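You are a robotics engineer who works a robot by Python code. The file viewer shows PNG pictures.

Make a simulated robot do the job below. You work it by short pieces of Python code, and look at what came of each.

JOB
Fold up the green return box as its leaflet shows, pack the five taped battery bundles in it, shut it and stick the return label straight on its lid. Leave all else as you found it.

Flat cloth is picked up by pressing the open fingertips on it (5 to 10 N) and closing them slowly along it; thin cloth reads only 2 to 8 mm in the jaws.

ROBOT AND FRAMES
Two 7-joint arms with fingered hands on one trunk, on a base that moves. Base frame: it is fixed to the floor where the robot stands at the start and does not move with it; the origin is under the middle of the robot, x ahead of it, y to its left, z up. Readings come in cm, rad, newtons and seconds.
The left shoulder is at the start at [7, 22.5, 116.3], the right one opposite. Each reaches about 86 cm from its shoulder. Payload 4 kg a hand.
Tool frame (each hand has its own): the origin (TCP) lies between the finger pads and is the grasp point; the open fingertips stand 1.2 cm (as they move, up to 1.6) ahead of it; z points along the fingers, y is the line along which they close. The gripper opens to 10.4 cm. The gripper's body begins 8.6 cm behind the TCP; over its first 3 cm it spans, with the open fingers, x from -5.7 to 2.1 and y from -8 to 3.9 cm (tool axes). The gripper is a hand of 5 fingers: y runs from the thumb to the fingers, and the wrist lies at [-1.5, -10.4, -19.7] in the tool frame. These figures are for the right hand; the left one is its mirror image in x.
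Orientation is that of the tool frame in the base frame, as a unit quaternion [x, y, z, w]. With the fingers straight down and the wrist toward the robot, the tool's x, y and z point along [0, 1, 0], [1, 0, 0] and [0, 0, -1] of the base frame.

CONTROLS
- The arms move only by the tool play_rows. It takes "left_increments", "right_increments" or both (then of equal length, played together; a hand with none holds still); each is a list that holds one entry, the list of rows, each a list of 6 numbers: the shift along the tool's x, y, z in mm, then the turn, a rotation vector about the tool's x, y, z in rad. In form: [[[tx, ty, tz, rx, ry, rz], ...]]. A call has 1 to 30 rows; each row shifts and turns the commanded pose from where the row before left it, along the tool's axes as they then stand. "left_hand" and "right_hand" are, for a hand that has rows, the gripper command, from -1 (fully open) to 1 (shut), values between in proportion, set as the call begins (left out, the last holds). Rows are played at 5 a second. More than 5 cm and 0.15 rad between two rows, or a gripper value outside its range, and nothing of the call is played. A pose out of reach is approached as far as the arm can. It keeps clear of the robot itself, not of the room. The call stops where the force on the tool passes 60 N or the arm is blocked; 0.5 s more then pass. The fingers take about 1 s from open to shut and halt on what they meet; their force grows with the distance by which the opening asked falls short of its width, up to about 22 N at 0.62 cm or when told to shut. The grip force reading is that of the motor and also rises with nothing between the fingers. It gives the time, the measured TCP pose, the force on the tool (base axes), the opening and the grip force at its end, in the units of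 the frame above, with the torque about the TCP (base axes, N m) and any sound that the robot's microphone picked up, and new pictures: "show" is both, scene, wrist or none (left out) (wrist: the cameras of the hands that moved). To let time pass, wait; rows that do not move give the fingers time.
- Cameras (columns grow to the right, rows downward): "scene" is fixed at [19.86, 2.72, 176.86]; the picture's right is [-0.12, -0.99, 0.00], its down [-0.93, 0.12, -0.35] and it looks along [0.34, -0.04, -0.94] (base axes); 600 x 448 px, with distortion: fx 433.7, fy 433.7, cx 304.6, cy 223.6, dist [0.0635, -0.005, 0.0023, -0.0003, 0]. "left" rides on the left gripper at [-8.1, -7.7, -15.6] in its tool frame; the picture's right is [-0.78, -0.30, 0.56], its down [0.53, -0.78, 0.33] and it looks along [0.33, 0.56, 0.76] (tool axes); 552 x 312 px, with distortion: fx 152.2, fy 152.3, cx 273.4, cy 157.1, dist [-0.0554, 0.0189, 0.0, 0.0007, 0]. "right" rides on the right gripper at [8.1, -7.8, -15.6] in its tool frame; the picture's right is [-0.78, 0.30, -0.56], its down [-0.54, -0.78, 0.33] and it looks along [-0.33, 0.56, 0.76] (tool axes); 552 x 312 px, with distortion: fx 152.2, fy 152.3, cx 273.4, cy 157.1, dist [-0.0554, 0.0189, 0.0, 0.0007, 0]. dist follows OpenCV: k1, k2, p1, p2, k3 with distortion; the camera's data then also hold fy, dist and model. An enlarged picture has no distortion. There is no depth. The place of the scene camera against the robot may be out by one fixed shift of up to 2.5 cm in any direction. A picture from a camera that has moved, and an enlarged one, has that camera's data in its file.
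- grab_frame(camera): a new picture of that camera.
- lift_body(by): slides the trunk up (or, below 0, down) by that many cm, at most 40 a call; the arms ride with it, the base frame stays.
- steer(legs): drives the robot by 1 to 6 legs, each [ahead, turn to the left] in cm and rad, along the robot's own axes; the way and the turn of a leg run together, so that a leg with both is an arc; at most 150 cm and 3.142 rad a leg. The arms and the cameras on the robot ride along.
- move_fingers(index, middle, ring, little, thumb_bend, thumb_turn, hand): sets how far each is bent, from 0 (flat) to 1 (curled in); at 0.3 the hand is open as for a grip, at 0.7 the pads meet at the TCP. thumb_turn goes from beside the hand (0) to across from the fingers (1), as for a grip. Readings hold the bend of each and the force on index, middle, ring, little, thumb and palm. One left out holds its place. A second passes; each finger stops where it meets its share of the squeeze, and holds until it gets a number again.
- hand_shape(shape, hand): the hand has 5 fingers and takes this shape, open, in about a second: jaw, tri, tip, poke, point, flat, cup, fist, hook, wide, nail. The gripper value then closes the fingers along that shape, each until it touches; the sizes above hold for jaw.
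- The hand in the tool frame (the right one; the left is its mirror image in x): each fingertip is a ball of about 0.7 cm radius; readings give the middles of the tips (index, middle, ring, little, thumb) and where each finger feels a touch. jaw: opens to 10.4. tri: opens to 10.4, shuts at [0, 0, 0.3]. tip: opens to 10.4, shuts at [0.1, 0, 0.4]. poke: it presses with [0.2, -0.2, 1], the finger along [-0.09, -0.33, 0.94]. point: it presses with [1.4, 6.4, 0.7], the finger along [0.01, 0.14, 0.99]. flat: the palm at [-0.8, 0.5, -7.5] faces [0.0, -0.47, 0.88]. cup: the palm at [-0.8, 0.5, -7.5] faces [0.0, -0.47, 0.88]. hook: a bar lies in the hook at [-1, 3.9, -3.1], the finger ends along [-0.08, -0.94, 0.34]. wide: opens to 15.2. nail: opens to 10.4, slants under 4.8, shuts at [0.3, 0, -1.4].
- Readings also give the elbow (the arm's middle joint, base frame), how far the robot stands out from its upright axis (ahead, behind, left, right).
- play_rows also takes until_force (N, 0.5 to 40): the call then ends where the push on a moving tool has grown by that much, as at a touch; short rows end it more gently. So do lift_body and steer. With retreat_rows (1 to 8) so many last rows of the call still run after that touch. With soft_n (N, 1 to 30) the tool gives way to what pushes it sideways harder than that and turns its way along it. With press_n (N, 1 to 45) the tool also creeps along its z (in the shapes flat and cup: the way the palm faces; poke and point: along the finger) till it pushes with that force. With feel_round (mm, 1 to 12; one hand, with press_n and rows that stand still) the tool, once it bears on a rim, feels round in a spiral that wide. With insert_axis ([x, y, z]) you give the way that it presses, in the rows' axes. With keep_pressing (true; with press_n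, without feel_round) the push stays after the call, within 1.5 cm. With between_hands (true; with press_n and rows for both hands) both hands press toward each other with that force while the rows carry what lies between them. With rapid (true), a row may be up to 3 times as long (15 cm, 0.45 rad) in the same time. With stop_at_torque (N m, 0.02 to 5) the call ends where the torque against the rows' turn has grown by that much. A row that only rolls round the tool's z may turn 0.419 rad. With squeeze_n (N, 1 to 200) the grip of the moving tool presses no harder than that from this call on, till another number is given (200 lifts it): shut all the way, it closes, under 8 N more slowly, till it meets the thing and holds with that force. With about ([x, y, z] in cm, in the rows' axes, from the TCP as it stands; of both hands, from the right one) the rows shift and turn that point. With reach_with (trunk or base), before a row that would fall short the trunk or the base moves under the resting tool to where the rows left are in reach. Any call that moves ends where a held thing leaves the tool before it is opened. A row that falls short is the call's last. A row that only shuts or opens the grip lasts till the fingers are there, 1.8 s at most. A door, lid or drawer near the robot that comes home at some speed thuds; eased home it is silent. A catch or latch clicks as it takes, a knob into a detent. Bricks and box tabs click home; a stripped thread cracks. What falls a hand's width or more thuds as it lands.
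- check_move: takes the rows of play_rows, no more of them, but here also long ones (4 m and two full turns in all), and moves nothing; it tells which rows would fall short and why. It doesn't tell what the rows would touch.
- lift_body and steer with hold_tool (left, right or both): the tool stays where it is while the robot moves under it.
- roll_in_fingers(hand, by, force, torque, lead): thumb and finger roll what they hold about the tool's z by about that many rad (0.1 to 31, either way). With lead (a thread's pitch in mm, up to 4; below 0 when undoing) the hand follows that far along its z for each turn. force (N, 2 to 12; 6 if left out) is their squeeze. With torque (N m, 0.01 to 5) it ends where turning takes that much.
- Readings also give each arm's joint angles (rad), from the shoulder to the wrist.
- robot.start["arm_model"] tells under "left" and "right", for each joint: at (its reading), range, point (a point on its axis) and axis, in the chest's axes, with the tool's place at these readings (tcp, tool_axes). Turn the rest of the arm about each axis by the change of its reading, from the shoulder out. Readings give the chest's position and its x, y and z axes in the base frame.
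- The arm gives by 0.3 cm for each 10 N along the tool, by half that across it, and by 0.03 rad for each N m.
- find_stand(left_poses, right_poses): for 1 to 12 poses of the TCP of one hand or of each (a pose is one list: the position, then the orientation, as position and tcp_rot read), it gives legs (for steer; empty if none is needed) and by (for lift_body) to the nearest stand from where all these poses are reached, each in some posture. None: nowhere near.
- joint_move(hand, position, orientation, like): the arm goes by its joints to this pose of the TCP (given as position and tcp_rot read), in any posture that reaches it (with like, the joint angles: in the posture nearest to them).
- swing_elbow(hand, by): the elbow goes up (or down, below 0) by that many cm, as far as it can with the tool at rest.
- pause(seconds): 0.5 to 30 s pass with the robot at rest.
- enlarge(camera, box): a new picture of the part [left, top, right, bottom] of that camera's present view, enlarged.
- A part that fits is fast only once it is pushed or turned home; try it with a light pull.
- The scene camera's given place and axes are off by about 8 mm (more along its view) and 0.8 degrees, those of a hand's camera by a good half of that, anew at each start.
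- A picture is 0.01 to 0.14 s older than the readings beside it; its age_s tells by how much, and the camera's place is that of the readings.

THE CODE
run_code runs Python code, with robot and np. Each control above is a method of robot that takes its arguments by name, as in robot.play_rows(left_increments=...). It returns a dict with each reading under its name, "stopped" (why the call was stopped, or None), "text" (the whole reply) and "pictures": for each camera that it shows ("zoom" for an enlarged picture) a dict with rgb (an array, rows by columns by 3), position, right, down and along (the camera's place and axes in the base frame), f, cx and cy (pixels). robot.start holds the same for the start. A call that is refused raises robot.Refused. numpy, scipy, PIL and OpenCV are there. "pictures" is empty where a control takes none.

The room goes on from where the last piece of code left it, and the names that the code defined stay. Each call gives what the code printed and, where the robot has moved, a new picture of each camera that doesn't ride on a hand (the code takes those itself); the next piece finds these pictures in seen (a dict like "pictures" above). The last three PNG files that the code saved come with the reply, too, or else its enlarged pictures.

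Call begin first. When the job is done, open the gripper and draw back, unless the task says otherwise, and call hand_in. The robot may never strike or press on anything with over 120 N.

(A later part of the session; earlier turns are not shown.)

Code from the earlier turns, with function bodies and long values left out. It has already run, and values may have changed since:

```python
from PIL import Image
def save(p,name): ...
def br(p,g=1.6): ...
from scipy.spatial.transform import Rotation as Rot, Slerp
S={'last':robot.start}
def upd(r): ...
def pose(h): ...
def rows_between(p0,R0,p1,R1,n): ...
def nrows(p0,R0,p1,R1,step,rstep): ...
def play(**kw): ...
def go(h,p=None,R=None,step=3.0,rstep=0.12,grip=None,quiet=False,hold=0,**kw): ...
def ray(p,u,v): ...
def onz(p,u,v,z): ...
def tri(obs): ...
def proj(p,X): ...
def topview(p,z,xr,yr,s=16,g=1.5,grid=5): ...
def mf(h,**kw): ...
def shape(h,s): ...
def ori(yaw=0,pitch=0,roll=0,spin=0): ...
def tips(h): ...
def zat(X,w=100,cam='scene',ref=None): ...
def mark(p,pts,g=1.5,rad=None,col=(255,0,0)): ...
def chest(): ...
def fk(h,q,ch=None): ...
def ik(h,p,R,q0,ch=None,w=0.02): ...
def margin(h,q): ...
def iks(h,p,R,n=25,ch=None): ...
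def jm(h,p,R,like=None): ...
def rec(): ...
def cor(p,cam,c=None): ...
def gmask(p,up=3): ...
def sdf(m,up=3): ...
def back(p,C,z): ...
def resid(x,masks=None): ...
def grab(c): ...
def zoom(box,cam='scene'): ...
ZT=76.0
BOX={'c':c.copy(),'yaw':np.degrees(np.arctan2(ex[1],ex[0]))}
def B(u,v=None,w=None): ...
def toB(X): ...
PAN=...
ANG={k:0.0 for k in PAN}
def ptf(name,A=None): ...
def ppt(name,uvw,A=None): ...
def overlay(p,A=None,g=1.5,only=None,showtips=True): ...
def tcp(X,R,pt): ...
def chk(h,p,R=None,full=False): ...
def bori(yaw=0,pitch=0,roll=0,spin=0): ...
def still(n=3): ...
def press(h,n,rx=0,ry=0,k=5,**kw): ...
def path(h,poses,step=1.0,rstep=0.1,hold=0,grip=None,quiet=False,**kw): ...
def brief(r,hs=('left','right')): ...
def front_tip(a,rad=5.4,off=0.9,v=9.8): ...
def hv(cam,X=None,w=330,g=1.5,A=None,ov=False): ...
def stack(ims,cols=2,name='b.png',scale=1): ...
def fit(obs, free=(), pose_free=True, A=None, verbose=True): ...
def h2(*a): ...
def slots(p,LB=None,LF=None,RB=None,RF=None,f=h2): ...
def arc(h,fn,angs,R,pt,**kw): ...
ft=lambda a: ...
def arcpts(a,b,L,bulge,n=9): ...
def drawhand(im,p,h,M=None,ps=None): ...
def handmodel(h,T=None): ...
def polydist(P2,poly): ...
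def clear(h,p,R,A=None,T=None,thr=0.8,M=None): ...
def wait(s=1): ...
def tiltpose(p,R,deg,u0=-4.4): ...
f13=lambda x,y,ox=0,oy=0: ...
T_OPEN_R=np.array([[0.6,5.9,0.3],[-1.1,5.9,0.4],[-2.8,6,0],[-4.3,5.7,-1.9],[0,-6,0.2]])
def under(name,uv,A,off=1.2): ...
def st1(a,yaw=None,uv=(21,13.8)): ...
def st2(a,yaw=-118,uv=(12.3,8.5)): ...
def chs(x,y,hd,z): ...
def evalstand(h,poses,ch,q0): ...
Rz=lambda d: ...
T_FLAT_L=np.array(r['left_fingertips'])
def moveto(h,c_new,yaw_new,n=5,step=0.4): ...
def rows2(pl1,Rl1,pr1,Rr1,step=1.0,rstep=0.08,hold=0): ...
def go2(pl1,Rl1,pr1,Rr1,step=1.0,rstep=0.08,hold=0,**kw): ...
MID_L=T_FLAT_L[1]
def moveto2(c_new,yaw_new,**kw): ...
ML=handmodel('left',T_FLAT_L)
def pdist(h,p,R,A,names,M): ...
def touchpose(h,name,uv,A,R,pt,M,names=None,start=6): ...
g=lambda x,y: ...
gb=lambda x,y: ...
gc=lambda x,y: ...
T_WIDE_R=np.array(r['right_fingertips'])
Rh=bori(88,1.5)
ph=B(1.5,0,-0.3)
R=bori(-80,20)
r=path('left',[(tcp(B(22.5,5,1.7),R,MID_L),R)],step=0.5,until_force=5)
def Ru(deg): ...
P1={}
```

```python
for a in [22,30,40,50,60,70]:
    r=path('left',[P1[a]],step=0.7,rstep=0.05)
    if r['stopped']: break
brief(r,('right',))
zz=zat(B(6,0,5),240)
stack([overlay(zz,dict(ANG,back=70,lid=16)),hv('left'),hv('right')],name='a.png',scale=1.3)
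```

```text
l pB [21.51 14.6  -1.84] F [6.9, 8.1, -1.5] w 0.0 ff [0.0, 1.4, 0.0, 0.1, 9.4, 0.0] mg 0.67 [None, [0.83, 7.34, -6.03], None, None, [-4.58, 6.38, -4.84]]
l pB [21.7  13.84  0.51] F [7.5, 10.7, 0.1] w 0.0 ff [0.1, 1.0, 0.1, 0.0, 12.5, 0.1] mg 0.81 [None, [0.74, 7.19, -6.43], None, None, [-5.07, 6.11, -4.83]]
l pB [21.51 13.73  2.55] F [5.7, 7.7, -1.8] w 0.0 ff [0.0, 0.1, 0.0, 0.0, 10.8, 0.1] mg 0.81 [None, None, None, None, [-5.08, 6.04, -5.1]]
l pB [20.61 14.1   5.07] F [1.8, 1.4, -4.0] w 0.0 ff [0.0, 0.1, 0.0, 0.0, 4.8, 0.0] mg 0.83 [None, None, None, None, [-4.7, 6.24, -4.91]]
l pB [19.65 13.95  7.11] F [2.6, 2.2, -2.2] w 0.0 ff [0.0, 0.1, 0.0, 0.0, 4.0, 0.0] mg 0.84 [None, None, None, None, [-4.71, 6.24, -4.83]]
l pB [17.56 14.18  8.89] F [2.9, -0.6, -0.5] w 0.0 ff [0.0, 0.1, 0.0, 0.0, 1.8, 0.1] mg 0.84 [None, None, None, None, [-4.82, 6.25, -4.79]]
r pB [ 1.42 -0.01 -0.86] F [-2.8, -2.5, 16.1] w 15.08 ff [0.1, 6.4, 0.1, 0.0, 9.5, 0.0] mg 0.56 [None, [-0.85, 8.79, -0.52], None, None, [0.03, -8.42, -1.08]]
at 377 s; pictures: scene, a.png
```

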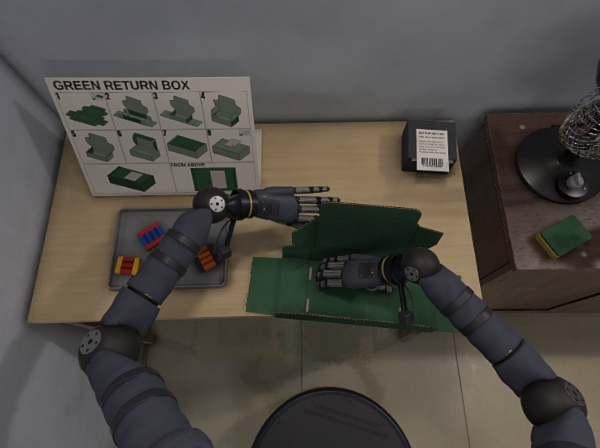

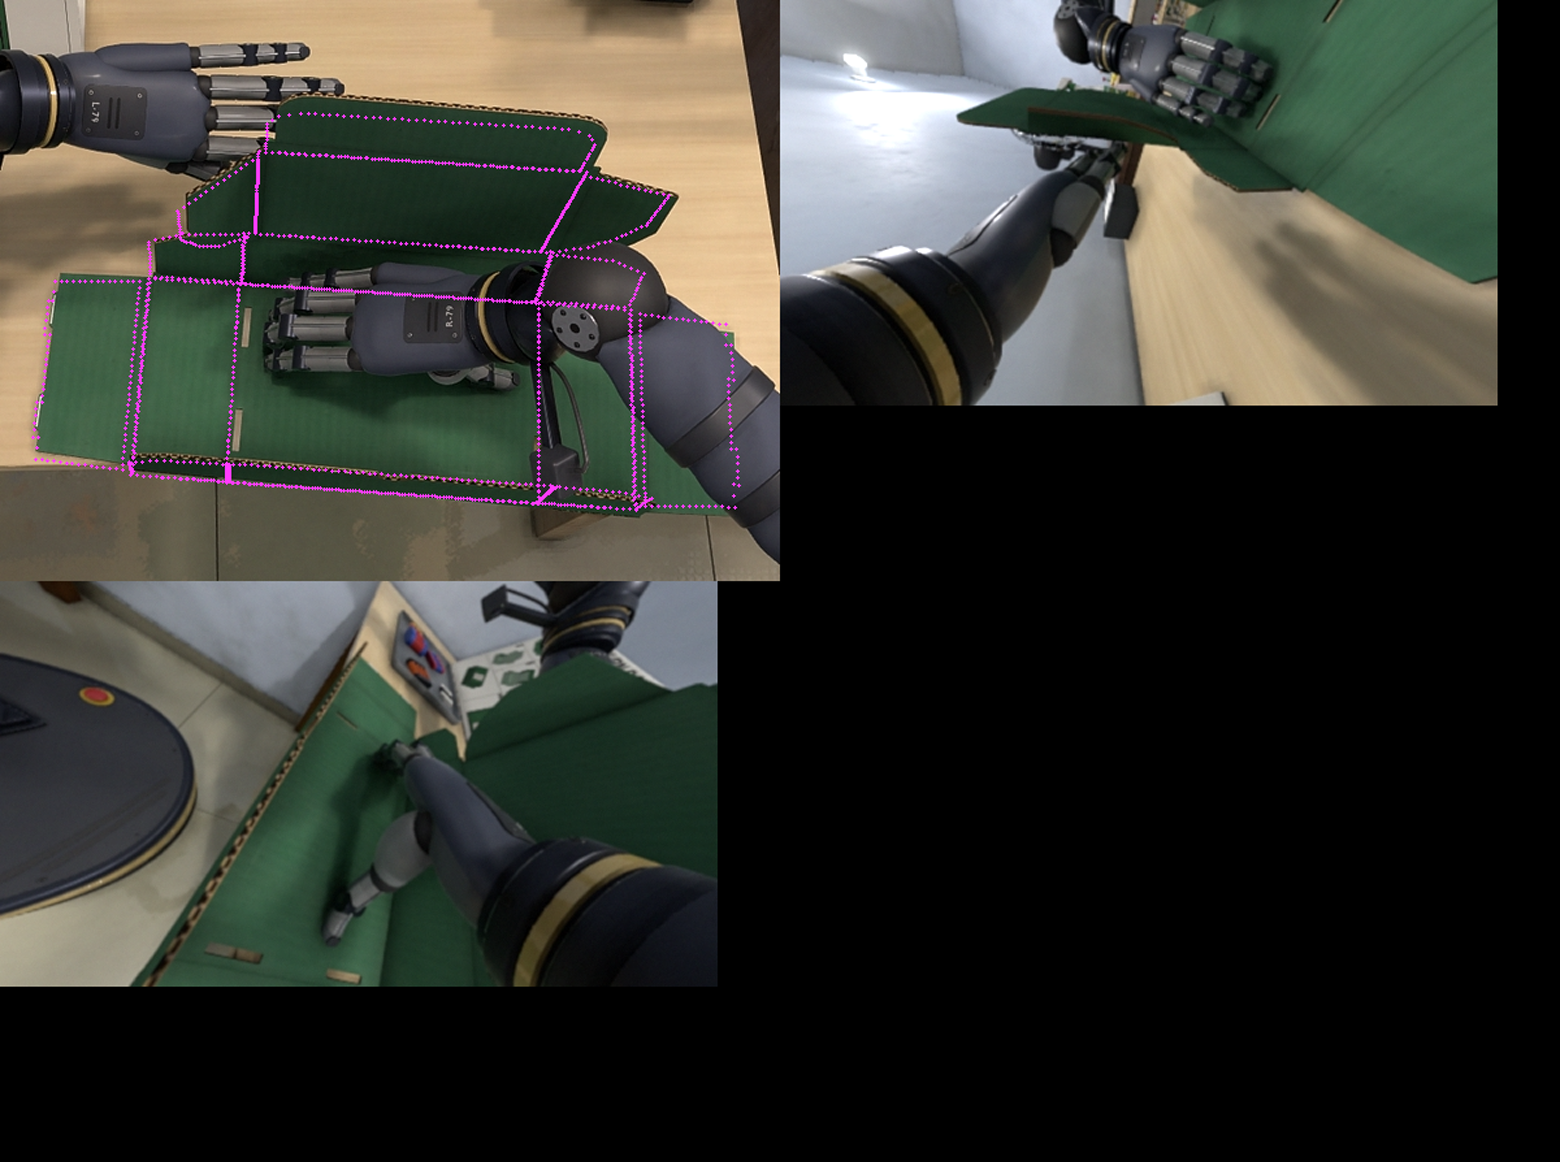

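```python
for a in [60,50,40,30]:
    r=path('left',[(P1[a][0]+[0,0.5,0],P1[a][1])],step=0.8,rstep=0.05,quiet=True); print(a,r['left_finger forces'])
r=path('left',[(P1[30][0]+[-2,9,3],None)],step=1.5)
za=zat(B(8,2,5),220); zb=zat(B(13,10,6),260,'left')
stack([br(za),br(zb)],name='a.png',scale=1.3)
```

```text
60 [0.0, 0.0, 0.0, 0.1, 1.2, 0.1]
50 [0.7, 0.0, 0.1, 0.0, 0.0, 0.1]
40 [0.6, 0.0, 0.0, 0.0, 0.1, 0.0]
30 [0.1, 0.1, 0.1, 0.1, 0.0, 0.1]
l pB [18.13 22.62  3.14] F [-0.7, 0.1, -0.5] w 9.55 ff [0.1, 0.0, 0.1, 0.0, 0.0, 0.0] mg 0.71
at 384 s; pictures: scene, a.png
```

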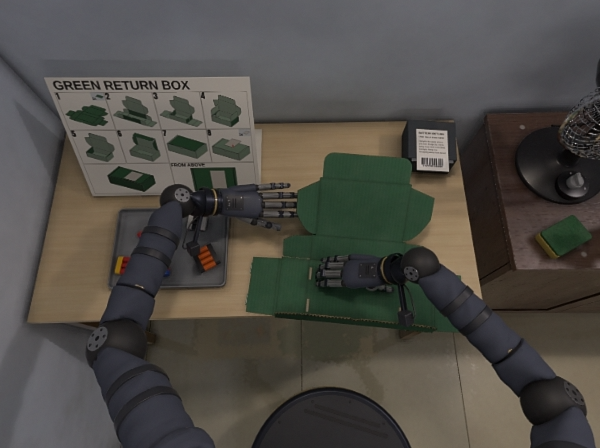

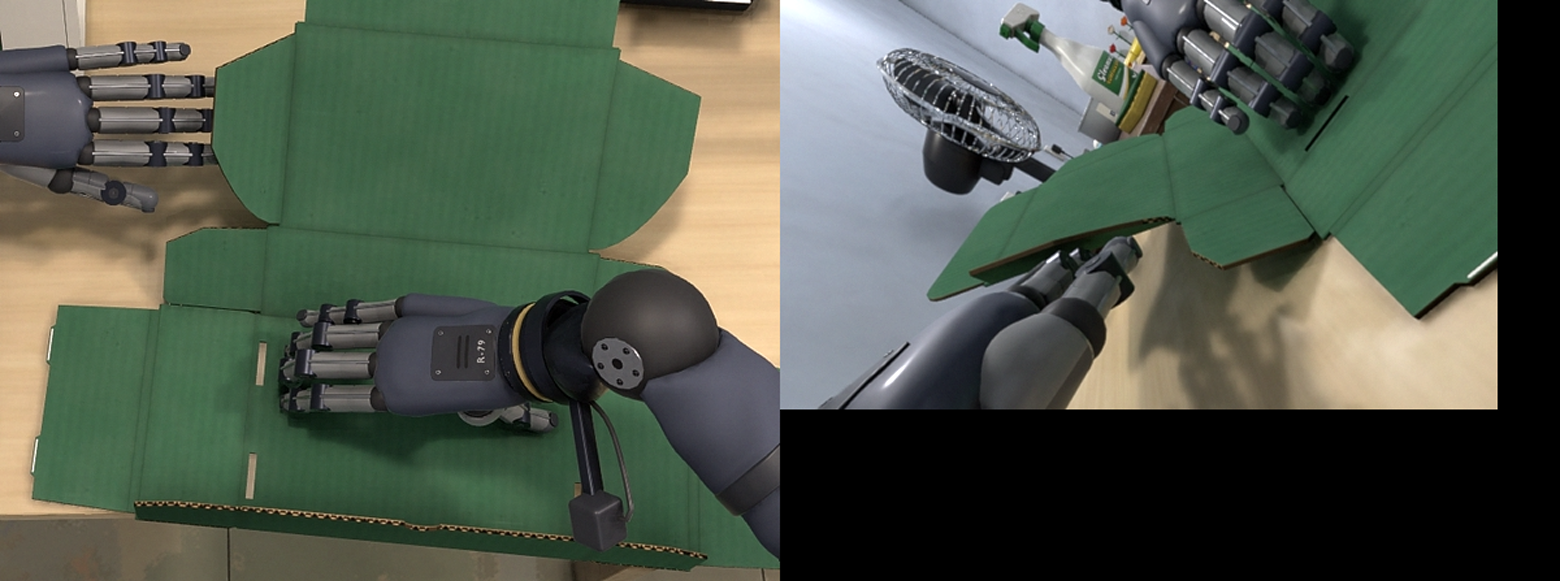

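```python
ANG.update(back=35,lid=3,dL=30)
fit(slots(za,LB=((263,342),(260,386)),LF=((253,453),(250,498)),f=g)+[(za,'siL',(6.55,24.7),g(59,306)),(za,'siL',(-6.55,24.7),g(32,498)),(za,'front',(-13.5,0),g(423,524)),(za,'lid',(27.8,10.05),g(298,22)),(za,'lid',(27.8,-10.05),g(620,48)),(za,'dL',(25,15.8),g(217,69)),(zb,'dL',(25,15.8),gb(972,272)),(za,'ebL',(11.8,17.65),g(167,241)),(zb,'ebL',(11.8,17.65),gb(1224,264))],free=['back','lid','dL','front'])
def obst(W,rad):
    # clearance to table, tray with bundles, leaflet, dispenser
    z=W[:,2]-ZT
    dt=np.where(W[:,0]+rad>35.2+0.105*W[:,1],z-rad,9)
    def boxd(lo,hi,Q=W): return np.linalg.norm(np.maximum(np.maximum(np.array(lo)-Q,Q-np.array(hi)),0),axis=1)-rad
    Q=Rz(6.3).apply(W)
    tr=boxd([41.8,23.5,0],[62.3,52,ZT+3.5],Q)
    lf=np.maximum((65.6+0.42*np.maximum(z,0)-Q[:,0])*0.92,17.0-Q[:,1]); lf=np.where(z>27,9,lf-rad)
    dp=boxd([70,-33,0],[85,-18.5,ZT+11],Q)
    return {'table':dt.min(),'tray':tr.min(),'leaf':lf.min(),'disp':dp.min()}
print(Rz(6.3).apply([[67.2,10,76],[44,18.7,76],[64,18.2,76],[69.4,-27.2,76]]))
T_POINT_L=np.array([[-1.36,6.55,-0.1],[0.99,-0.7,-5.81],[2.51,-1.03,-6.18],[3.76,-1.02,-6.67],[-1.9,3.39,-2.81]]); MP=handmodel('left',T_POINT_L)
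def others(h,p,R,A,M,part,skip):
    X=toB(p+R.apply(M[:,:3])); best=(9,'')
    for k in PAN:
        Rk,t=ptf(k,A); L=(X-t)@Rk; d=np.hypot(polydist(L[:,:2],PAN[k][3]),L[:,2]+0.12)-M[:,3]-0.15
        if k in skip: d=d[~part]
        if d.min()<best[0]: best=(d.min(),k)
    return best
res=[]
for nm,M,T,fi in (('flat',ML,T_FLAT_L,4),('point',MP,T_POINT_L,0)):
  idx=np.where(M[:,4]==fi)[0]; part=np.zeros(len(M),bool); part[idx[-3:]]=True
  for yaw in [-100,-115,-130]:
    for pit in [10,25,38]:
      for rl in [0,20,40,-20]:
        R=Ru(rl)*bori(yaw,pit); sc=[];ob=[]
        for a in [60,90,128]:
            A=dict(ANG,back=a,lid=2); p=tcp(under('back',(12,8),A,1.15),R,T[fi])
            sc.append(others('left',p,R,A,M,part,['back','lid'])[0]); ob.append(min(obst(p+R.apply(M[:,:3]),M[:,3]).values()))
        res.append((min(sc),min(ob),nm,yaw,pit,rl,np.round(sc,1)))
res.sort(key=lambda x:-min(x[0],x[1]))
for x in res[:10]: print(np.round(x[:2],1),x[2:])
for T,nm in ((T_WIDE_R,'wide'),(T_OPEN_R,'jaw')):
  for pit in [-10,-5,0,5]:
    for u in [0,1.5]:
        Rh=bori(0,pit); ph=tcp(B(u,5,0.8),Rh,T[1]); print(nm,pit,u,{k:v for k,v in clear('right',ph,Rh,dict(ANG,back=130,lid=2),T,thr=1.0).items() if 'base' not in k and 'table' not in k})
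```

```text
box [ 39.01 -10.14  76.17] -12.0 {'back': np.float64(37.1), 'lid': np.float64(2.8), 'dL': np.float64(31.2), 'front': np.float64(95.9)} res [ 0.5  1.4 -0.3  0.4  0.3  1.  -0.7  0.9  1.5  0.2  1.6  0.8 -1.6 -0.1
  1.8 -0.4 -1.6  0.  -0.2  0.9 -2.9  1.3  1.1  1.6 -2.   2.1]
[[ 65.7   17.31  76.  ]
 [ 41.68  23.42  76.  ]
 [ 61.62  25.11  76.  ]
 [ 71.97 -19.42  76.  ]]
[0.4 2. ] ('flat', -100, 10, 20, array([0.4, 0.5, 0.5]))
[0.4 2.3] ('flat', -115, 25, 20, array([0.6, 0.6, 0.4]))
[0.3 2.1] ('flat', -100, 25, 20, array([0.8, 0.7, 0.3]))
[0.3 0.9] ('flat', -100, 10, 0, array([0.5, 0.5, 0.3]))
[0.2 1. ] ('flat', -100, 38, 20, array([0.8, 0.9, 0.2]))
[0.2 0.5] ('point', -130, 10, -20, array([0.2, 1.6, 1.9]))
[0.2 2.5] ('flat', -100, 25, 40, array([0.2, 0.8, 0.6]))
[0.1 1.5] ('flat', -115, 10, 20, array([0.8, 1.1, 0.1]))
[0.1 2.8] ('flat', -115, 25, 40, array([0.1, 0.7, 0.5]))
[0.  1.3] ('flat', -100, 25, 0, array([0.8, 0.5, 0. ]))
wide -10 0 {'palm-front': 1.0, 'wrist-tuck': 0.0}
wide -10 1.5 {'mid-back': 0.8, 'mid-lid': 0.4, 'ring-lid': 0.8, 'wrist-lid': 0.7, 'wrist-tuck': -1.3}
wide -5 0 {'idx-front': 0.5, 'mid-front': 0.5, 'ring-front': 0.5, 'lit-front': 0.7, 'palm-front': 0.2}
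wide -5 1.5 {'mid-lid': 0.8, 'wrist-tuck': 0.6}
wide 0 0 {'idx-front': -0.2, 'mid-front': -0.1, 'ring-front': -0.2, 'lit-front': -0.0, 'palm-front': -0.4}
wide 0 1.5 {'lit-front': 0.8, 'palm-front': 0.2}
wide 5 0 {'idx-front': -0.9, 'mid-front': -0.5, 'ring-front': -0.9, 'lit-front': -0.7, 'palm-front': -0.9}
wide 5 1.5 {'idx-front': 0.6, 'mid-front': 1.0, 'ring-front': 0.6, 'lit-front': -0.1, 'palm-front': -0.5}
jaw -10 0 {'idx-lid': 0.2, 'mid-lid': -0.2, 'ring-lid': -0.0, 'lit-lid': 0.1, 'palm-lid': -0.4, 'wrist-lid': -0.3, 'palm-tuck': 0.1, 'wrist-tuck': -2.8, 'cam-tuck': -0.1}
jaw -10 1.5 {'thumb-front': 0.9, 'idx-back': 0.5, 'mid-back': -0.3, 'ring-back': 0.0, 'lit-back': 0.9, 'idx-lid': -0.9, 'mid-lid': -1.1, 'ring-lid': -1.1, 'lit-lid': -1.0, 'thumb-lid': -0.1, 'palm-lid': -1.5, 'wrist-lid': -1.7, 'palm-tuck': -0.9, 'wrist-tuck': -3.1, 'cam-tuck': -0.7}
jaw -5 0 {'idx-lid': 0.8, 'mid-lid': 0.3, 'ring-lid': 0.5, 'lit-lid': 0.9, 'palm-lid': 0.4, 'wrist-lid': 0.9, 'wrist-tuck': -1.0}
jaw -5 1.5 {'thumb-front': 0.6, 'idx-back': 0.8, 'mid-back': 0.1, 'ring-back': 0.3, 'idx-lid': -0.3, 'mid-lid': -0.8, 'ring-lid': -0.7, 'lit-lid': -0.3, 'thumb-lid': 1.0, 'palm-lid': -0.7, 'wrist-lid': -0.6, 'palm-tuck': 0.4, 'wrist-tuck': -2.3, 'cam-tuck': 0.6}
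jaw 0 0 {'mid-lid': 0.7, 'ring-lid': 0.9, 'wrist-tuck': 0.9}
jaw 0 1.5 {'thumb-front': 0.5, 'mid-back': 0.3, 'ring-back': 0.6, 'idx-lid': 0.2, 'mid-lid': -0.5, 'ring-lid': -0.2, 'lit-lid': 0.4, 'palm-lid': 0.1, 'wrist-lid': 0.7, 'wrist-tuck': -0.4}
jaw 5 0 {}
jaw 5 1.5 {'thumb-front': 0.4, 'mid-back': 0.5, 'ring-back': 0.9, 'idx-lid': 0.7, 'mid-lid': -0.1, 'ring-lid': 0.3, 'palm-lid': 0.9}
at 384 s; pictures: none, as the robot has not moved
```

```python
TH_L=T_FLAT_L[4]
P2={}
def p2(a,v=8,extra=0):
    A=dict(ANG,back=a,lid=2.5); R=Ru(np.interp(a,[37,60,128],[12,20,20]))*bori(np.interp(a,[37,70,128],[-92,-105,-105]),np.interp(a,[37,70,128],[20,22,18]))
    p,d=touchpose('left','back',(np.interp(a,[37,60],[12.5,12]),v),A,R,TH_L,ML,['dL','lid','ebL','back'],start=4)
    return p+extra*Ru(a).apply([0,0,-1]),R,d
for a in [37,45,55,65,75,85,95,105,115,122,128]:
    p,R,d=p2(a); P2[a]=(p,R); print(a,toB(p),d[1],d[2],{k:round(v,1) for k,v in obst(p+R.apply(ML[:,:3]),ML[:,3]).items()})
print(evalstand('left',list(P2.values()),chest(),S['last']['left_joint angles']))
eyB=Rz(BOX['yaw']).apply([0,1,0]); exB=Rz(BOX['yaw']).apply([1,0,0])
for dv in [12,8,4]:
    p,R,d=p2(37,extra=0.4); p=p+eyB*dv; print(dv,clear('left',p,R,None,T_FLAT_L,thr=0.5),{k:round(v,1) for k,v in obst(p+R.apply(ML[:,:3]),ML[:,3]).items()})
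print(toB(pose('left')[0]))
```

```text
37 [17.44 11.43 -3.12] thumb-back [12.5  8. ] {'table': np.float64(0.9), 'tray': np.float64(4.2), 'leaf': np.float64(5.1), 'disp': np.float64(16.7)}
45 [17.38 11.14 -2.31] thumb-back [12.33  8.  ] {'table': np.float64(1.5), 'tray': np.float64(4.3), 'leaf': np.float64(5.6), 'disp': np.float64(17.0)}
55 [17.2  10.77 -1.39] thumb-back [12.11  8.  ] {'table': np.float64(2.1), 'tray': np.float64(4.5), 'leaf': np.float64(6.2), 'disp': np.float64(17.3)}
65 [16.83 10.39 -0.68] thumb-back [12.  8.] {'table': np.float64(2.6), 'tray': np.float64(4.9), 'leaf': np.float64(6.8), 'disp': np.float64(17.6)}
75 [16.19 10.24 -0.19] thumb-back [12.  8.] {'table': np.float64(3.1), 'tray': np.float64(5.5), 'leaf': np.float64(7.4), 'disp': np.float64(18.0)}
85 [15.41 10.31  0.19] thumb-back [12.  8.] {'table': np.float64(3.5), 'tray': np.float64(5.9), 'leaf': np.float64(8.3), 'disp': np.float64(18.5)}
95 [14.59 10.39  0.43] thumb-back [12.  8.] {'table': np.float64(3.7), 'tray': np.float64(6.2), 'leaf': np.float64(9.3), 'disp': np.float64(19.1)}
105 [13.74 10.46  0.52] thumb-back [12.  8.] {'table': np.float64(3.7), 'tray': np.float64(6.4), 'leaf': np.float64(10.2), 'disp': np.float64(19.8)}
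115 [12.9  10.54  0.46] thumb-back [12.  8.] {'table': np.float64(3.7), 'tray': np.float64(6.5), 'leaf': np.float64(11.0), 'disp': np.float64(20.4)}
122 [12.33 10.59  0.34] thumb-back [12.  8.] {'table': np.float64(3.5), 'tray': np.float64(6.5), 'leaf': np.float64(11.5), 'disp': np.float64(20.9)}
128 [11.86 10.63  0.18] thumb-back [12.  8.] {'table': np.float64(3.3), 'tray': np.float64(6.4), 'leaf': np.float64(12.0), 'disp': np.float64(21.3)}
[0.76 0.79 0.83 0.8  0.78 0.81 0.84 0.86 0.89 0.91 0.93]
12 {} {'table': np.float64(0.6), 'tray': np.float64(0.3), 'leaf': np.float64(3.5), 'disp': np.float64(26.5)}
8 {'thumb-ebL': 0.4} {'table': np.float64(0.6), 'tray': np.float64(1.4), 'leaf': np.float64(3.8), 'disp': np.float64(23.0)}
4 {'thumb-ebL': 0.4} {'table': np.float64(0.6), 'tray': np.float64(1.8), 'leaf': np.float64(4.3), 'disp': np.float64(19.6)}
[17.65 23.45  3.14]
at 384 s; pictures: none, as the robot has not moved
```

```python
p,R,d=p2(37,extra=0.3)
r=path('left',[(p+eyB*10.5+[0,0,1.0],R),(p+eyB*8,R),(p,R)],step=0.7,until_force=5)
r=go('right',pose('right')[0]+[0,0,8.5],step=1.5)
r=shape('right','jaw')
Rh=bori(0,6); ph=tcp(B(-0.2,6.3,0.85),Rh,T_OPEN_R[1])
r=path('right',[(ph+[0,0,8],Rh)],step=2,grip=-1); print(r['right_fingertips'])
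r=path('right',[(ph+[0,0,2],Rh)],step=1.5)
r=path('right',[(ph+[0,0,-0.3],Rh)],step=0.4,until_force=4)
r=press('right',16,k=6); brief(r)
zz=zat(B(6,0,5),240)
stack([overlay(zz),hv('left',B(12,8,3),200)],name='a.png',scale=1.3)
```

```text
l pB [17.52 11.16 -3.25] F [-0.2, -0.4, 0.4] w 9.55 ff [0.0, 0.0, 0.0, 0.0, 0.0, 0.0] mg 0.75 
r pB [1.59 0.36 7.05] F [0.5, -0.4, 0.1] w 15.08 ff [0.0, 0.0, 0.1, 0.0, 0.0, 0.1] mg 0.59 
r pB [-6.13  7.37  8.52] F [0.0, -1.0, -0.3] w 10.29 ff [0.1, 0.0, 0.0, 0.1, 0.0, 0.1] mg 0.18 
[[0.64, 5.68, 0.34], [-1.05, 5.92, 0.33], [-2.79, 5.99, -0.03], [-4.21, 5.44, -1.65], [-0.05, -5.86, 0.21]]
r pB [-6.03  7.4   2.81] F [0.3, 0.1, 0.3] w 10.29 ff [0.0, 0.0, 0.0, 0.1, 0.0, 0.0] mg 0.32 
r pB [-6.28  7.46  0.64] F [0.0, -0.1, 0.3] w 10.29 ff [0.0, 0.3, 0.1, 0.0, 0.0, 0.0] mg 0.36 [None, [-0.82, 6.21, 1.25], None, None, None]
STOP stopped in row 7 (right hand): the force on the tool changed by as much as was asked; the commanded pose now l
right [34.57, -1.48, 76.52] [-5.5, -0.5, 17.1] [0.0, 16.9, 0.0, 0.0, 0.0, 0.0] None
l pB [17.53 11.09 -3.18] F [0.04, 0.1, 0.36] w 9.55 ff [0.1, 0.0, 0.0, 0.0, 0.0, 0.0] mg 0.75 
r pB [-6.14  7.54  0.35] F [-3.7, -0.15, 12.55] w 10.12 ff [0.0, 16.9, 0.0, 0.0, 0.0, 0.0] mg 0.36 [None, [-0.99, 6.19, 1.1], None, None, None]
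at 403 s; pictures: scene, a.png
```

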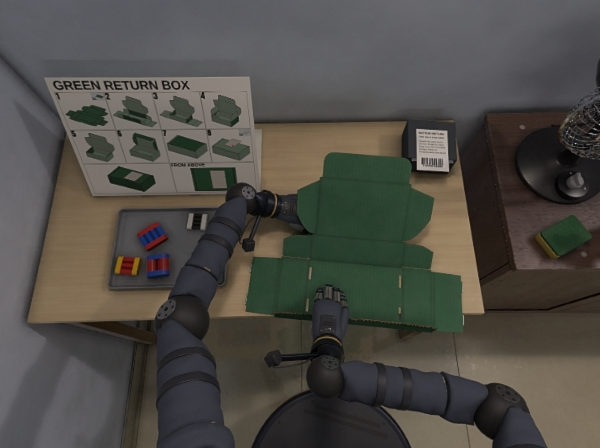

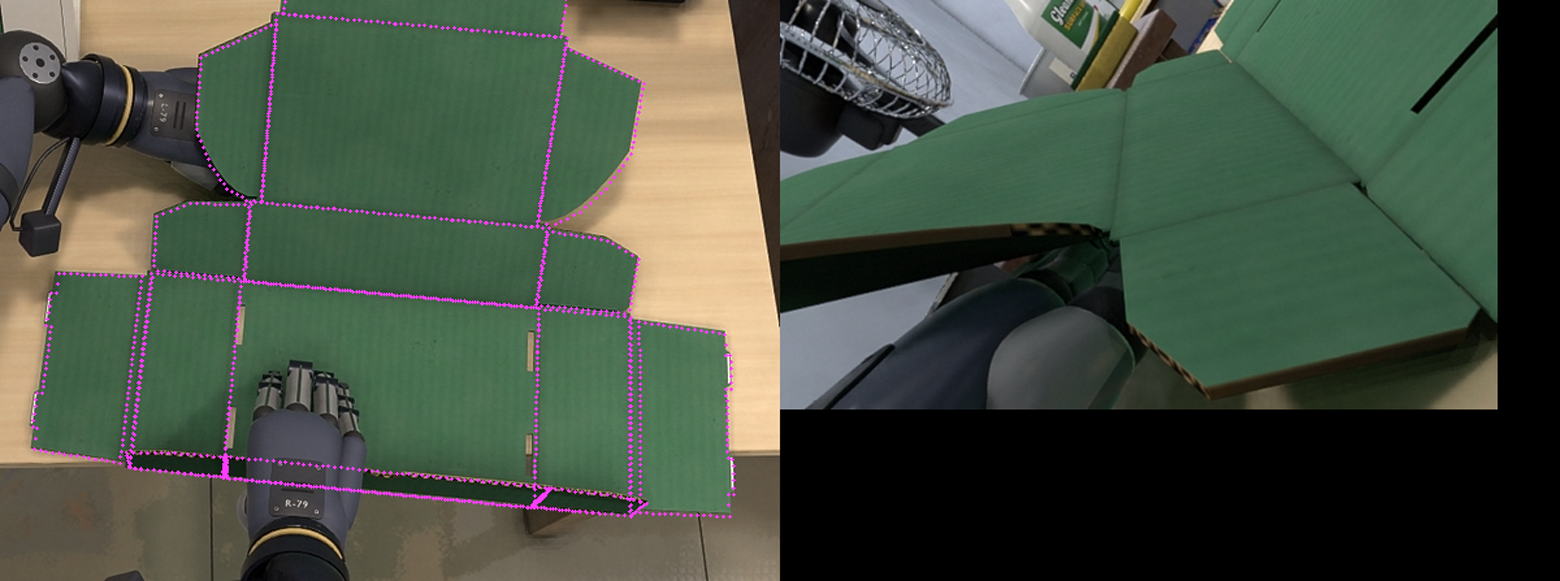

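```python
for a in [45,55,65,75,85,95]:
    r=path('left',[P2[a]],step=0.5,rstep=0.05)
    if r['stopped'] or np.linalg.norm(r['left_contact_force'])>12: break
brief(r,('right',))
zz=zat(B(3,0,5),240)
stack([overlay(zz,dict(ANG,back=a)),overlay(zat(B(7,8,6),330,'left'),dict(ANG,back=a))],name='a.png',scale=1.3)
```

```text
l pB [17.53 11.17 -2.39] F [0.6, 0.4, 0.4] w 0.01 ff [0.4, 0.0, 0.0, 0.0, 0.1, 0.0] mg 0.78 [[-1.54, 3.86, -8.03], None, None, None, None]
l pB [16.98 10.86 -1.56] F [2.3, 1.2, -1.3] w 0.01 ff [0.0, 0.0, 0.0, 0.1, 2.1, 0.1] mg 0.83 [None, None, None, None, [-4.27, 5.85, -5.19]]
l pB [17.11 10.29 -0.57] F [1.7, -0.6, -2.8] w 9.6 ff [0.0, 0.1, 0.1, 0.0, 3.3, 0.0] mg 0.79 [None, None, None, None, [-4.77, 6.23, -4.66]]
l pB [16.16 10.16 -0.19] F [2.6, -1.3, -2.7] w 9.6 ff [0.0, 0.1, 0.0, 0.1, 4.1, 0.0] mg 0.78 [None, None, None, None, [-4.69, 6.39, -4.71]]
l pB [15.47 10.37  0.2 ] F [3.9, -2.9, -1.5] w 9.6 ff [0.0, 0.0, 0.0, 0.1, 4.6, 0.1] mg 0.79 [None, None, None, None, [-4.73, 6.45, -4.76]]
l pB [14.6  10.33  0.41] F [2.9, -1.5, 0.0] w 9.6 ff [0.0, 0.0, 0.0, 0.0, 4.3, 0.1] mg 0.83 [None, None, None, None, [-4.99, 6.09, -4.93]]
r pB [-6.18  7.53  0.39] F [-4.9, -0.7, 15.9] w 10.09 ff [0.0, 15.5, 0.0, 0.0, 0.1, 0.0] mg 0.36 [None, [-0.95, 6.2, 1.15], None, None, None]
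at 409 s; pictures: scene, a.png
```

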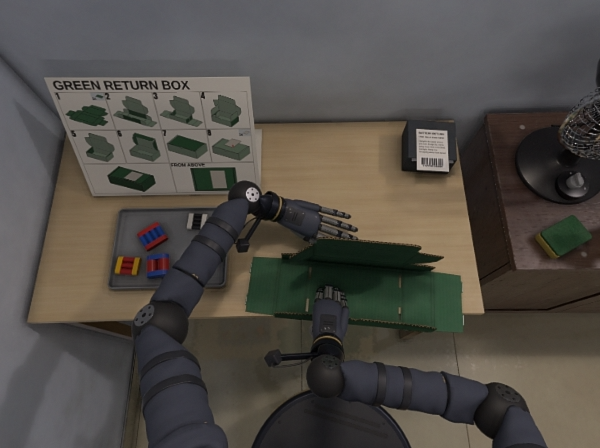

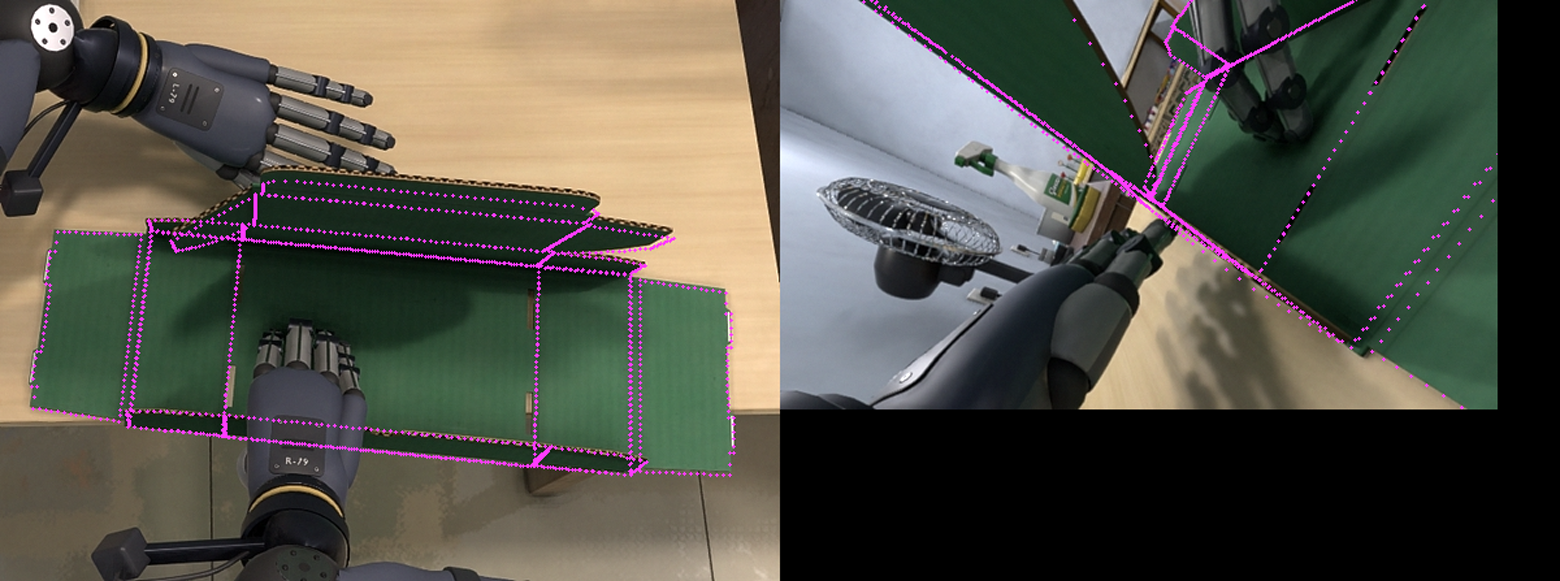

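```python
P2[127]=p2(127)[:2]
for a in [105,115,122,127]:
    r=path('left',[P2[a]],step=0.4,rstep=0.05,hold=1)
    if r['stopped'] or np.linalg.norm(r['left_contact_force'])>12: break
brief(r,('right',))
i1=overlay(zat(B(7,8,6),330,'left'),dict(ANG,back=a))
r=path('left',[P2[a] for a in [115,105,95,85,75]],step=0.5,rstep=0.05,hold=3)
za=zat(B(3,0,8),240); zb=zat(B(7,8,6),330,'left')
stack([i1,overlay(zb,dict(ANG,back=90)),br(za)],name='a.png',scale=1.3)
```

```text
l pB [13.65 10.51  0.68] F [4.0, -1.6, -0.1] w 9.6 ff [0.1, 0.1, 0.1, 0.0, 3.5, 0.0] mg 0.84 [None, None, None, None, [-4.97, 6.3, -4.82]]
l pB [12.96 10.62  0.51] F [3.8, -0.4, 0.3] w 9.6 ff [0.1, 0.1, 0.0, 0.0, 3.6, 0.1] mg 0.87 [None, None, None, None, [-4.92, 6.32, -4.72]]
l pB [12.32 10.84  0.37] F [4.2, 1.5, 2.2] w 9.6 ff [0.1, 0.1, 0.0, 0.1, 4.0, 0.1] mg 0.91 [None, None, None, None, [-4.82, 5.85, -4.02]]
l pB [11.89 10.47  0.28] F [4.3, 0.9, 1.2] w 9.6 ff [0.0, 0.1, 0.0, 0.0, 4.4, 0.0] mg 0.92 [None, None, None, None, [-4.58, 5.9, -3.97]]
r pB [-6.2   7.54  0.43] F [-4.9, -1.4, 15.4] w 10.14 ff [0.0, 16.1, 0.0, 0.0, 0.0, 0.1] mg 0.36 [None, [-1.04, 6.27, 1.15], None, None, None]
l pB [16.15 10.39 -0.4 ] F [0.14, -0.12, -0.01] w 9.6 ff [0.1, 0.0, 0.0, 0.1, 0.0, 0.1] mg 0.79
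at 415 s; pictures: scene, a.png
```

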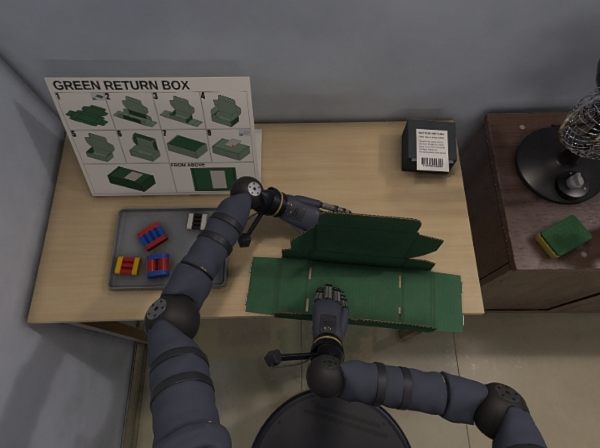

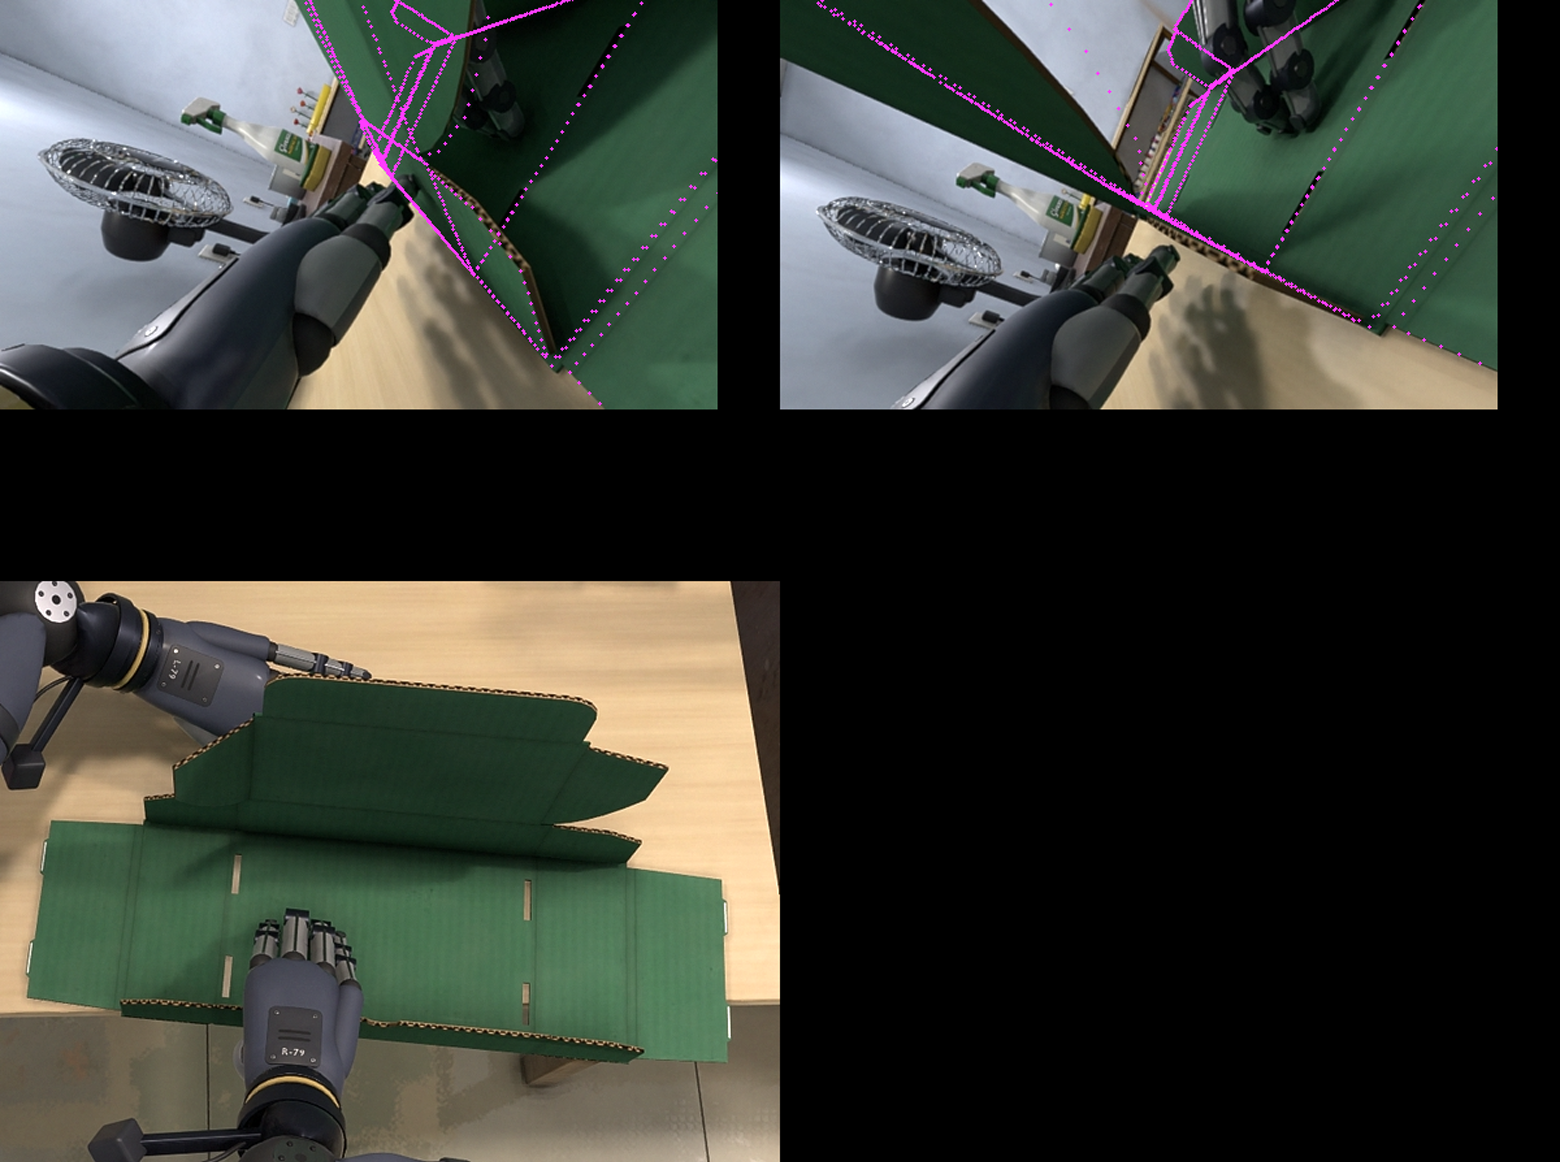

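```python
ANG.update(back=85)
fit(slots(za,LB=((238,855),(235,894)),LF=((228,956),(226,997)),RB=((528,880),(528,920)),f=gc)+[(za,'siL',(6.55,24.7),gc(51,821)),(za,'siR',(-6.55,-24.7),gc(727,1061)),(za,'front',(-13.5,0),gc(381,1020)),(za,'lid',(27.8,10.05),gc(255,715)),(za,'lid',(27.8,-10.05),gc(590,743)),(za,'dL',(25,15.8),gc(175,766)),(za,'dR',(25,-15.8),gc(667,768)),(za,'ebL',(11.8,17.65),gc(145,798)),(za,'ebR',(11.8,-17.65),gc(641,843))],free=['back','lid','dL','dR','front'])
print(clear('right',*pose('right'),dict(ANG,back=134),thr=1.0))
for a in [130,133]: P2[a]=p2(a)[:2]
r=path('left',[P2[a] for a in [85,95,105,115,122,127]],step=0.6,rstep=0.05,until_force=12)
r=path('left',[P2[a] for a in [130,133]],step=0.4,rstep=0.05,hold=2)
r=path('left',[P2[a] for a in [122,115,105,95,85,75]],step=0.5,rstep=0.05,hold=3)
za=zat(B(3,0,8),240)
Image.fromarray(overlay(za,dict(ANG,back=90))).resize((1200,894)).save('a.png')
```

```text
box [ 39.15 -10.11  76.17] -11.86 {'back': np.float64(85.3), 'lid': np.float64(-0.7), 'dL': np.float64(29.7), 'dR': np.float64(-0.3), 'front': np.float64(95.1)} res [ 0.6 -0.3  0.2 -0.2  1.2 -0.3 -0.1 -0.3  0.3  0.4 -0.3  0.2  1.9 -0.2
 -1.4  1.   1.4  0.1  1.1 -0.6 -2.8 -0.5 -2.5  1.2  1.  -0.1  0.3  0.4
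 -0.3 -0.7]
{'idx-base': 0.1, 'mid-base': -0.1, 'ring-base': 0.4, 'palm-front': 0.8, 'idx-table': 0.3, 'mid-table': 0.1, 'ring-table': 0.6}
l pB [11.94 10.32  0.24] F [4.4, -2.3, -0.1] w 9.6 ff [0.0, 0.1, 0.0, 0.0, 3.9, 0.1] mg 0.91 [None, None, None, None, [-4.44, 5.99, -4.08]]
l pB [11.4  10.47  0.02] F [4.0, -1.97, 2.33] w 9.6 ff [0.1, 0.0, 0.0, 0.0, 4.6, 0.1] mg 0.91 [None, None, None, None, [-4.64, 5.88, -3.93]]
l pB [15.99 10.32 -0.22] F [-0.05, 0.11, 0.24] w 9.6 ff [0.1, 0.0, 0.0, 0.0, 0.1, 0.1] mg 0.77
at 422 s; pictures: scene, a.png
```

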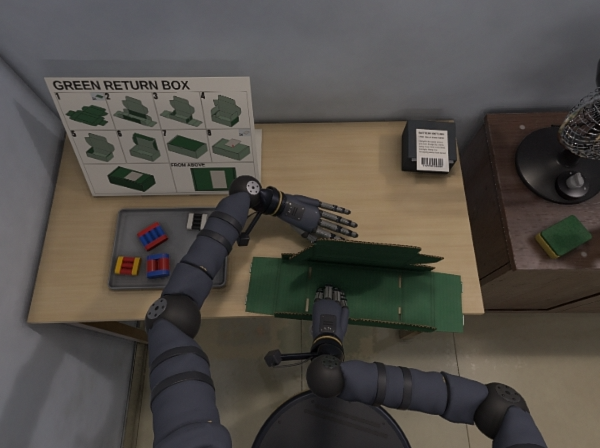

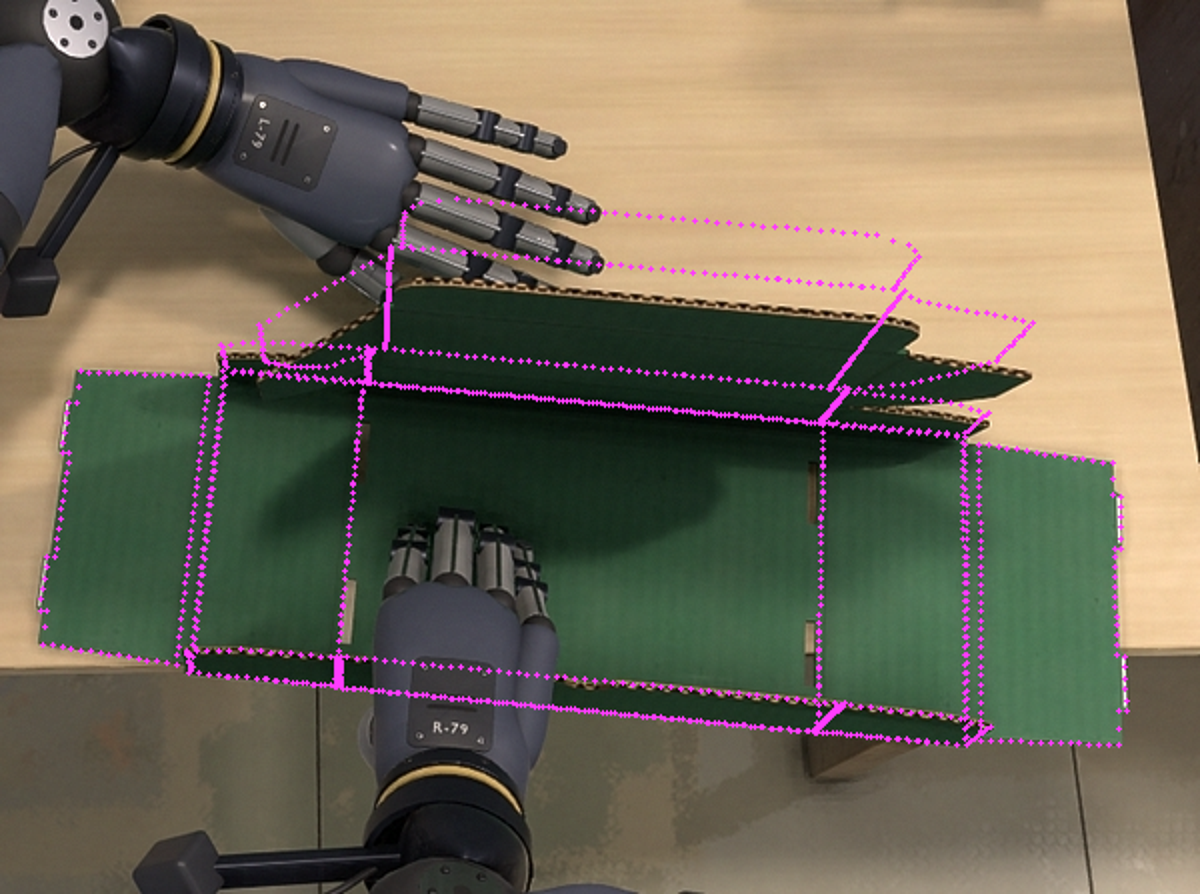

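```python
ANG.update(back=94,lid=1)
e1,e2=onz(za,*h2(0,667),ZT),onz(za,*h2(1200,649),ZT); print(e1,e2,np.degrees(np.arctan2(e1[1]-e2[1],e1[0]-e2[0]))-90)
def edge_x(y): return e1[0]+(y-e1[1])*(e2[0]-e1[0])/(e2[1]-e1[1])
eyB=Rz(BOX['yaw']).apply([0,1,0]); exB=Rz(BOX['yaw']).apply([1,0,0])
p,R=pose('left'); r=path('left',[(p+eyB*6+[0,0,2],R),(p+eyB*13-exB*4+[0,0,6],R)],step=2)
r=go('right',pose('right')[0]+[0,0,8.5]-exB*1,step=2)
r=shape('right','wide'); r=play(right_increments=still(3),right_hand=-1)
Rh=bori(76,0.5); ph=B(0,0,-0.6)
for q in [ph+[0,0,9]-exB*2,ph+[0,0,3],ph]: print({k:v for k,v in clear('right',q,Rh,None,T_WIDE_R,thr=1.5).items() if 'table' not in k})
print(toB(pose('right')[0]),clear('right',*pose('right'),thr=1.5))
```

```text
[37.01 17.47 76.  ] [ 31.48 -37.7   76.  ] -5.724798732758117
l pB [12.12 23.25  5.61] F [0.7, 0.3, -0.5] w 9.6 ff [0.1, 0.1, 0.0, 0.0, 0.1, 0.0] mg 0.63 
r pB [-7.04  7.36  8.07] F [-0.1, 0.1, 0.1] w 10.1 ff [0.1, 0.1, 0.1, 0.1, 0.0, 0.0] mg 0.19 
{'lit-lid': 1.0}
{'ring-back': 1.1, 'lit-back': -0.4, 'ring-lid': 1.1, 'lit-lid': -0.4, 'palm-lid': 0.4}
{'idx-base': -0.0, 'mid-base': -0.1, 'ring-base': 0.3, 'thumb-base': -0.0, 'ring-back': 1.3, 'lit-back': -0.2, 'palm-back': 0.9, 'lit-lid': 0.3, 'palm-lid': 0.6}
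[-7.03  7.34  8.03] {}
at 428 s; pictures: scene
```

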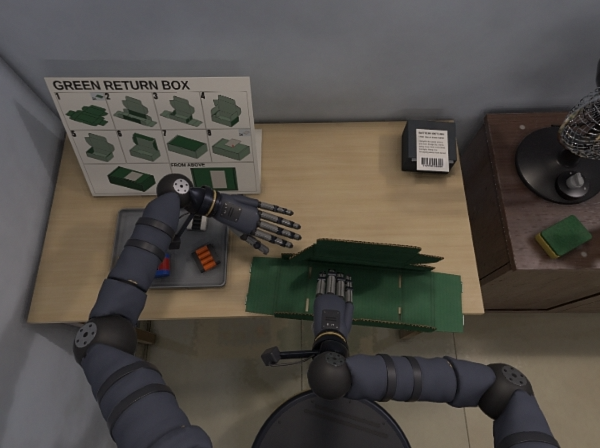

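```python
def oth(h): return 'right' if h=='left' else 'left'
def handw(h,ps=None,T=None):
    M=handmodel(h,T); p,R=ps or pose(h); return p+R.apply(M[:,:3]),M[:,3]
def pcheck(h,poses,A=None,T=None,skip=(),start=None,thr=0.7,other=True):
    M=handmodel(h,T); p0,R0=start or pose(h); worst={}; Wo,ro=handw(oth(h))
    for p,R in poses:
        R=R0 if R is None else R; p=np.array(p,float); n=nrows(p0,R0,p,R,1.0,0.08); sl=Slerp([0,1],Rot.concatenate([R0,R]))
        for i in range(1,n+1):
            pp=p0+(p-p0)*i/n; RR=sl(i/n); W=pp+RR.apply(M[:,:3])
            d=clear(h,pp,RR,A,M=M,thr=thr); d={k:v for k,v in d.items() if 'table' not in k}
            d.update({k:round(float(v),1) for k,v in obst(W,M[:,3]).items() if v<thr})
            if other:
                m=(np.linalg.norm(W[:,None]-Wo,axis=2)-M[:,3:4]-ro).min()
                if m<2: d['otherhand']=round(float(m),1)
            for k,v in d.items():
                if not any(s in k for s in skip): worst[k]=min(v,worst.get(k,9))
        p0,R0=p,R
    return worst
def spath(h,poses,A=None,skip=(),tol=0.0,**kw):
    w=pcheck(h,poses,A,skip=skip)
    if w: print('  clearance',w)
    if w and min(w.values())<tol: raise RuntimeError('path blocked')
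    r=path(h,poses,**kw)
    if any('out of reach' in k for k in r): raise RuntimeError('short')
    return r
def hold_wide(h,u,v,yaw,n=16,up=9):
    Rh=bori(yaw,0.5); ph=B(u,v,-0.6)
    exB=Rz(BOX['yaw']).apply([1,0,0])
    spath(h,[(ph+[0,0,up]-exB*1.0,Rh),(ph+[0,0,1.8],Rh)],step=2)
    path(h,[(ph+[0,0,-1.0],Rh)],step=0.4,until_force=3,quiet=True)
    return press(h,n,k=5)
r=hold_wide('right',-1.0,0,86,n=7)
cy=-9.8; r=moveto('right',(edge_x(cy)+4.75,cy),-5.7,n=7)
za=zat(B(3,0,5),240)
Image.fromarray(overlay(za)).resize((1200,894)).save('a.png')
```

```text
r pB [-0.84  0.05  1.29] F [0.3, 0.5, 1.4] w 15.2 ff [0.0, 0.0, 0.0, 0.1, 0.1, 0.0] mg 0.67 
right [38.27, -9.77, 75.56] [-2.0, -0.6, 7.1] [0.0, 4.6, 0.0, 0.1, 3.0, 0.0] None
r pB [-0.79  0.15 -0.71] F [-1.4, -1.1, 6.3] w 15.2 ff [0.1, 4.1, 0.0, 0.0, 2.7, 0.0] mg 0.64 [None, [-0.87, 8.76, -0.74], None, None, [-0.05, -8.44, -1.03]]
at 439 s; pictures: scene, a.png
```

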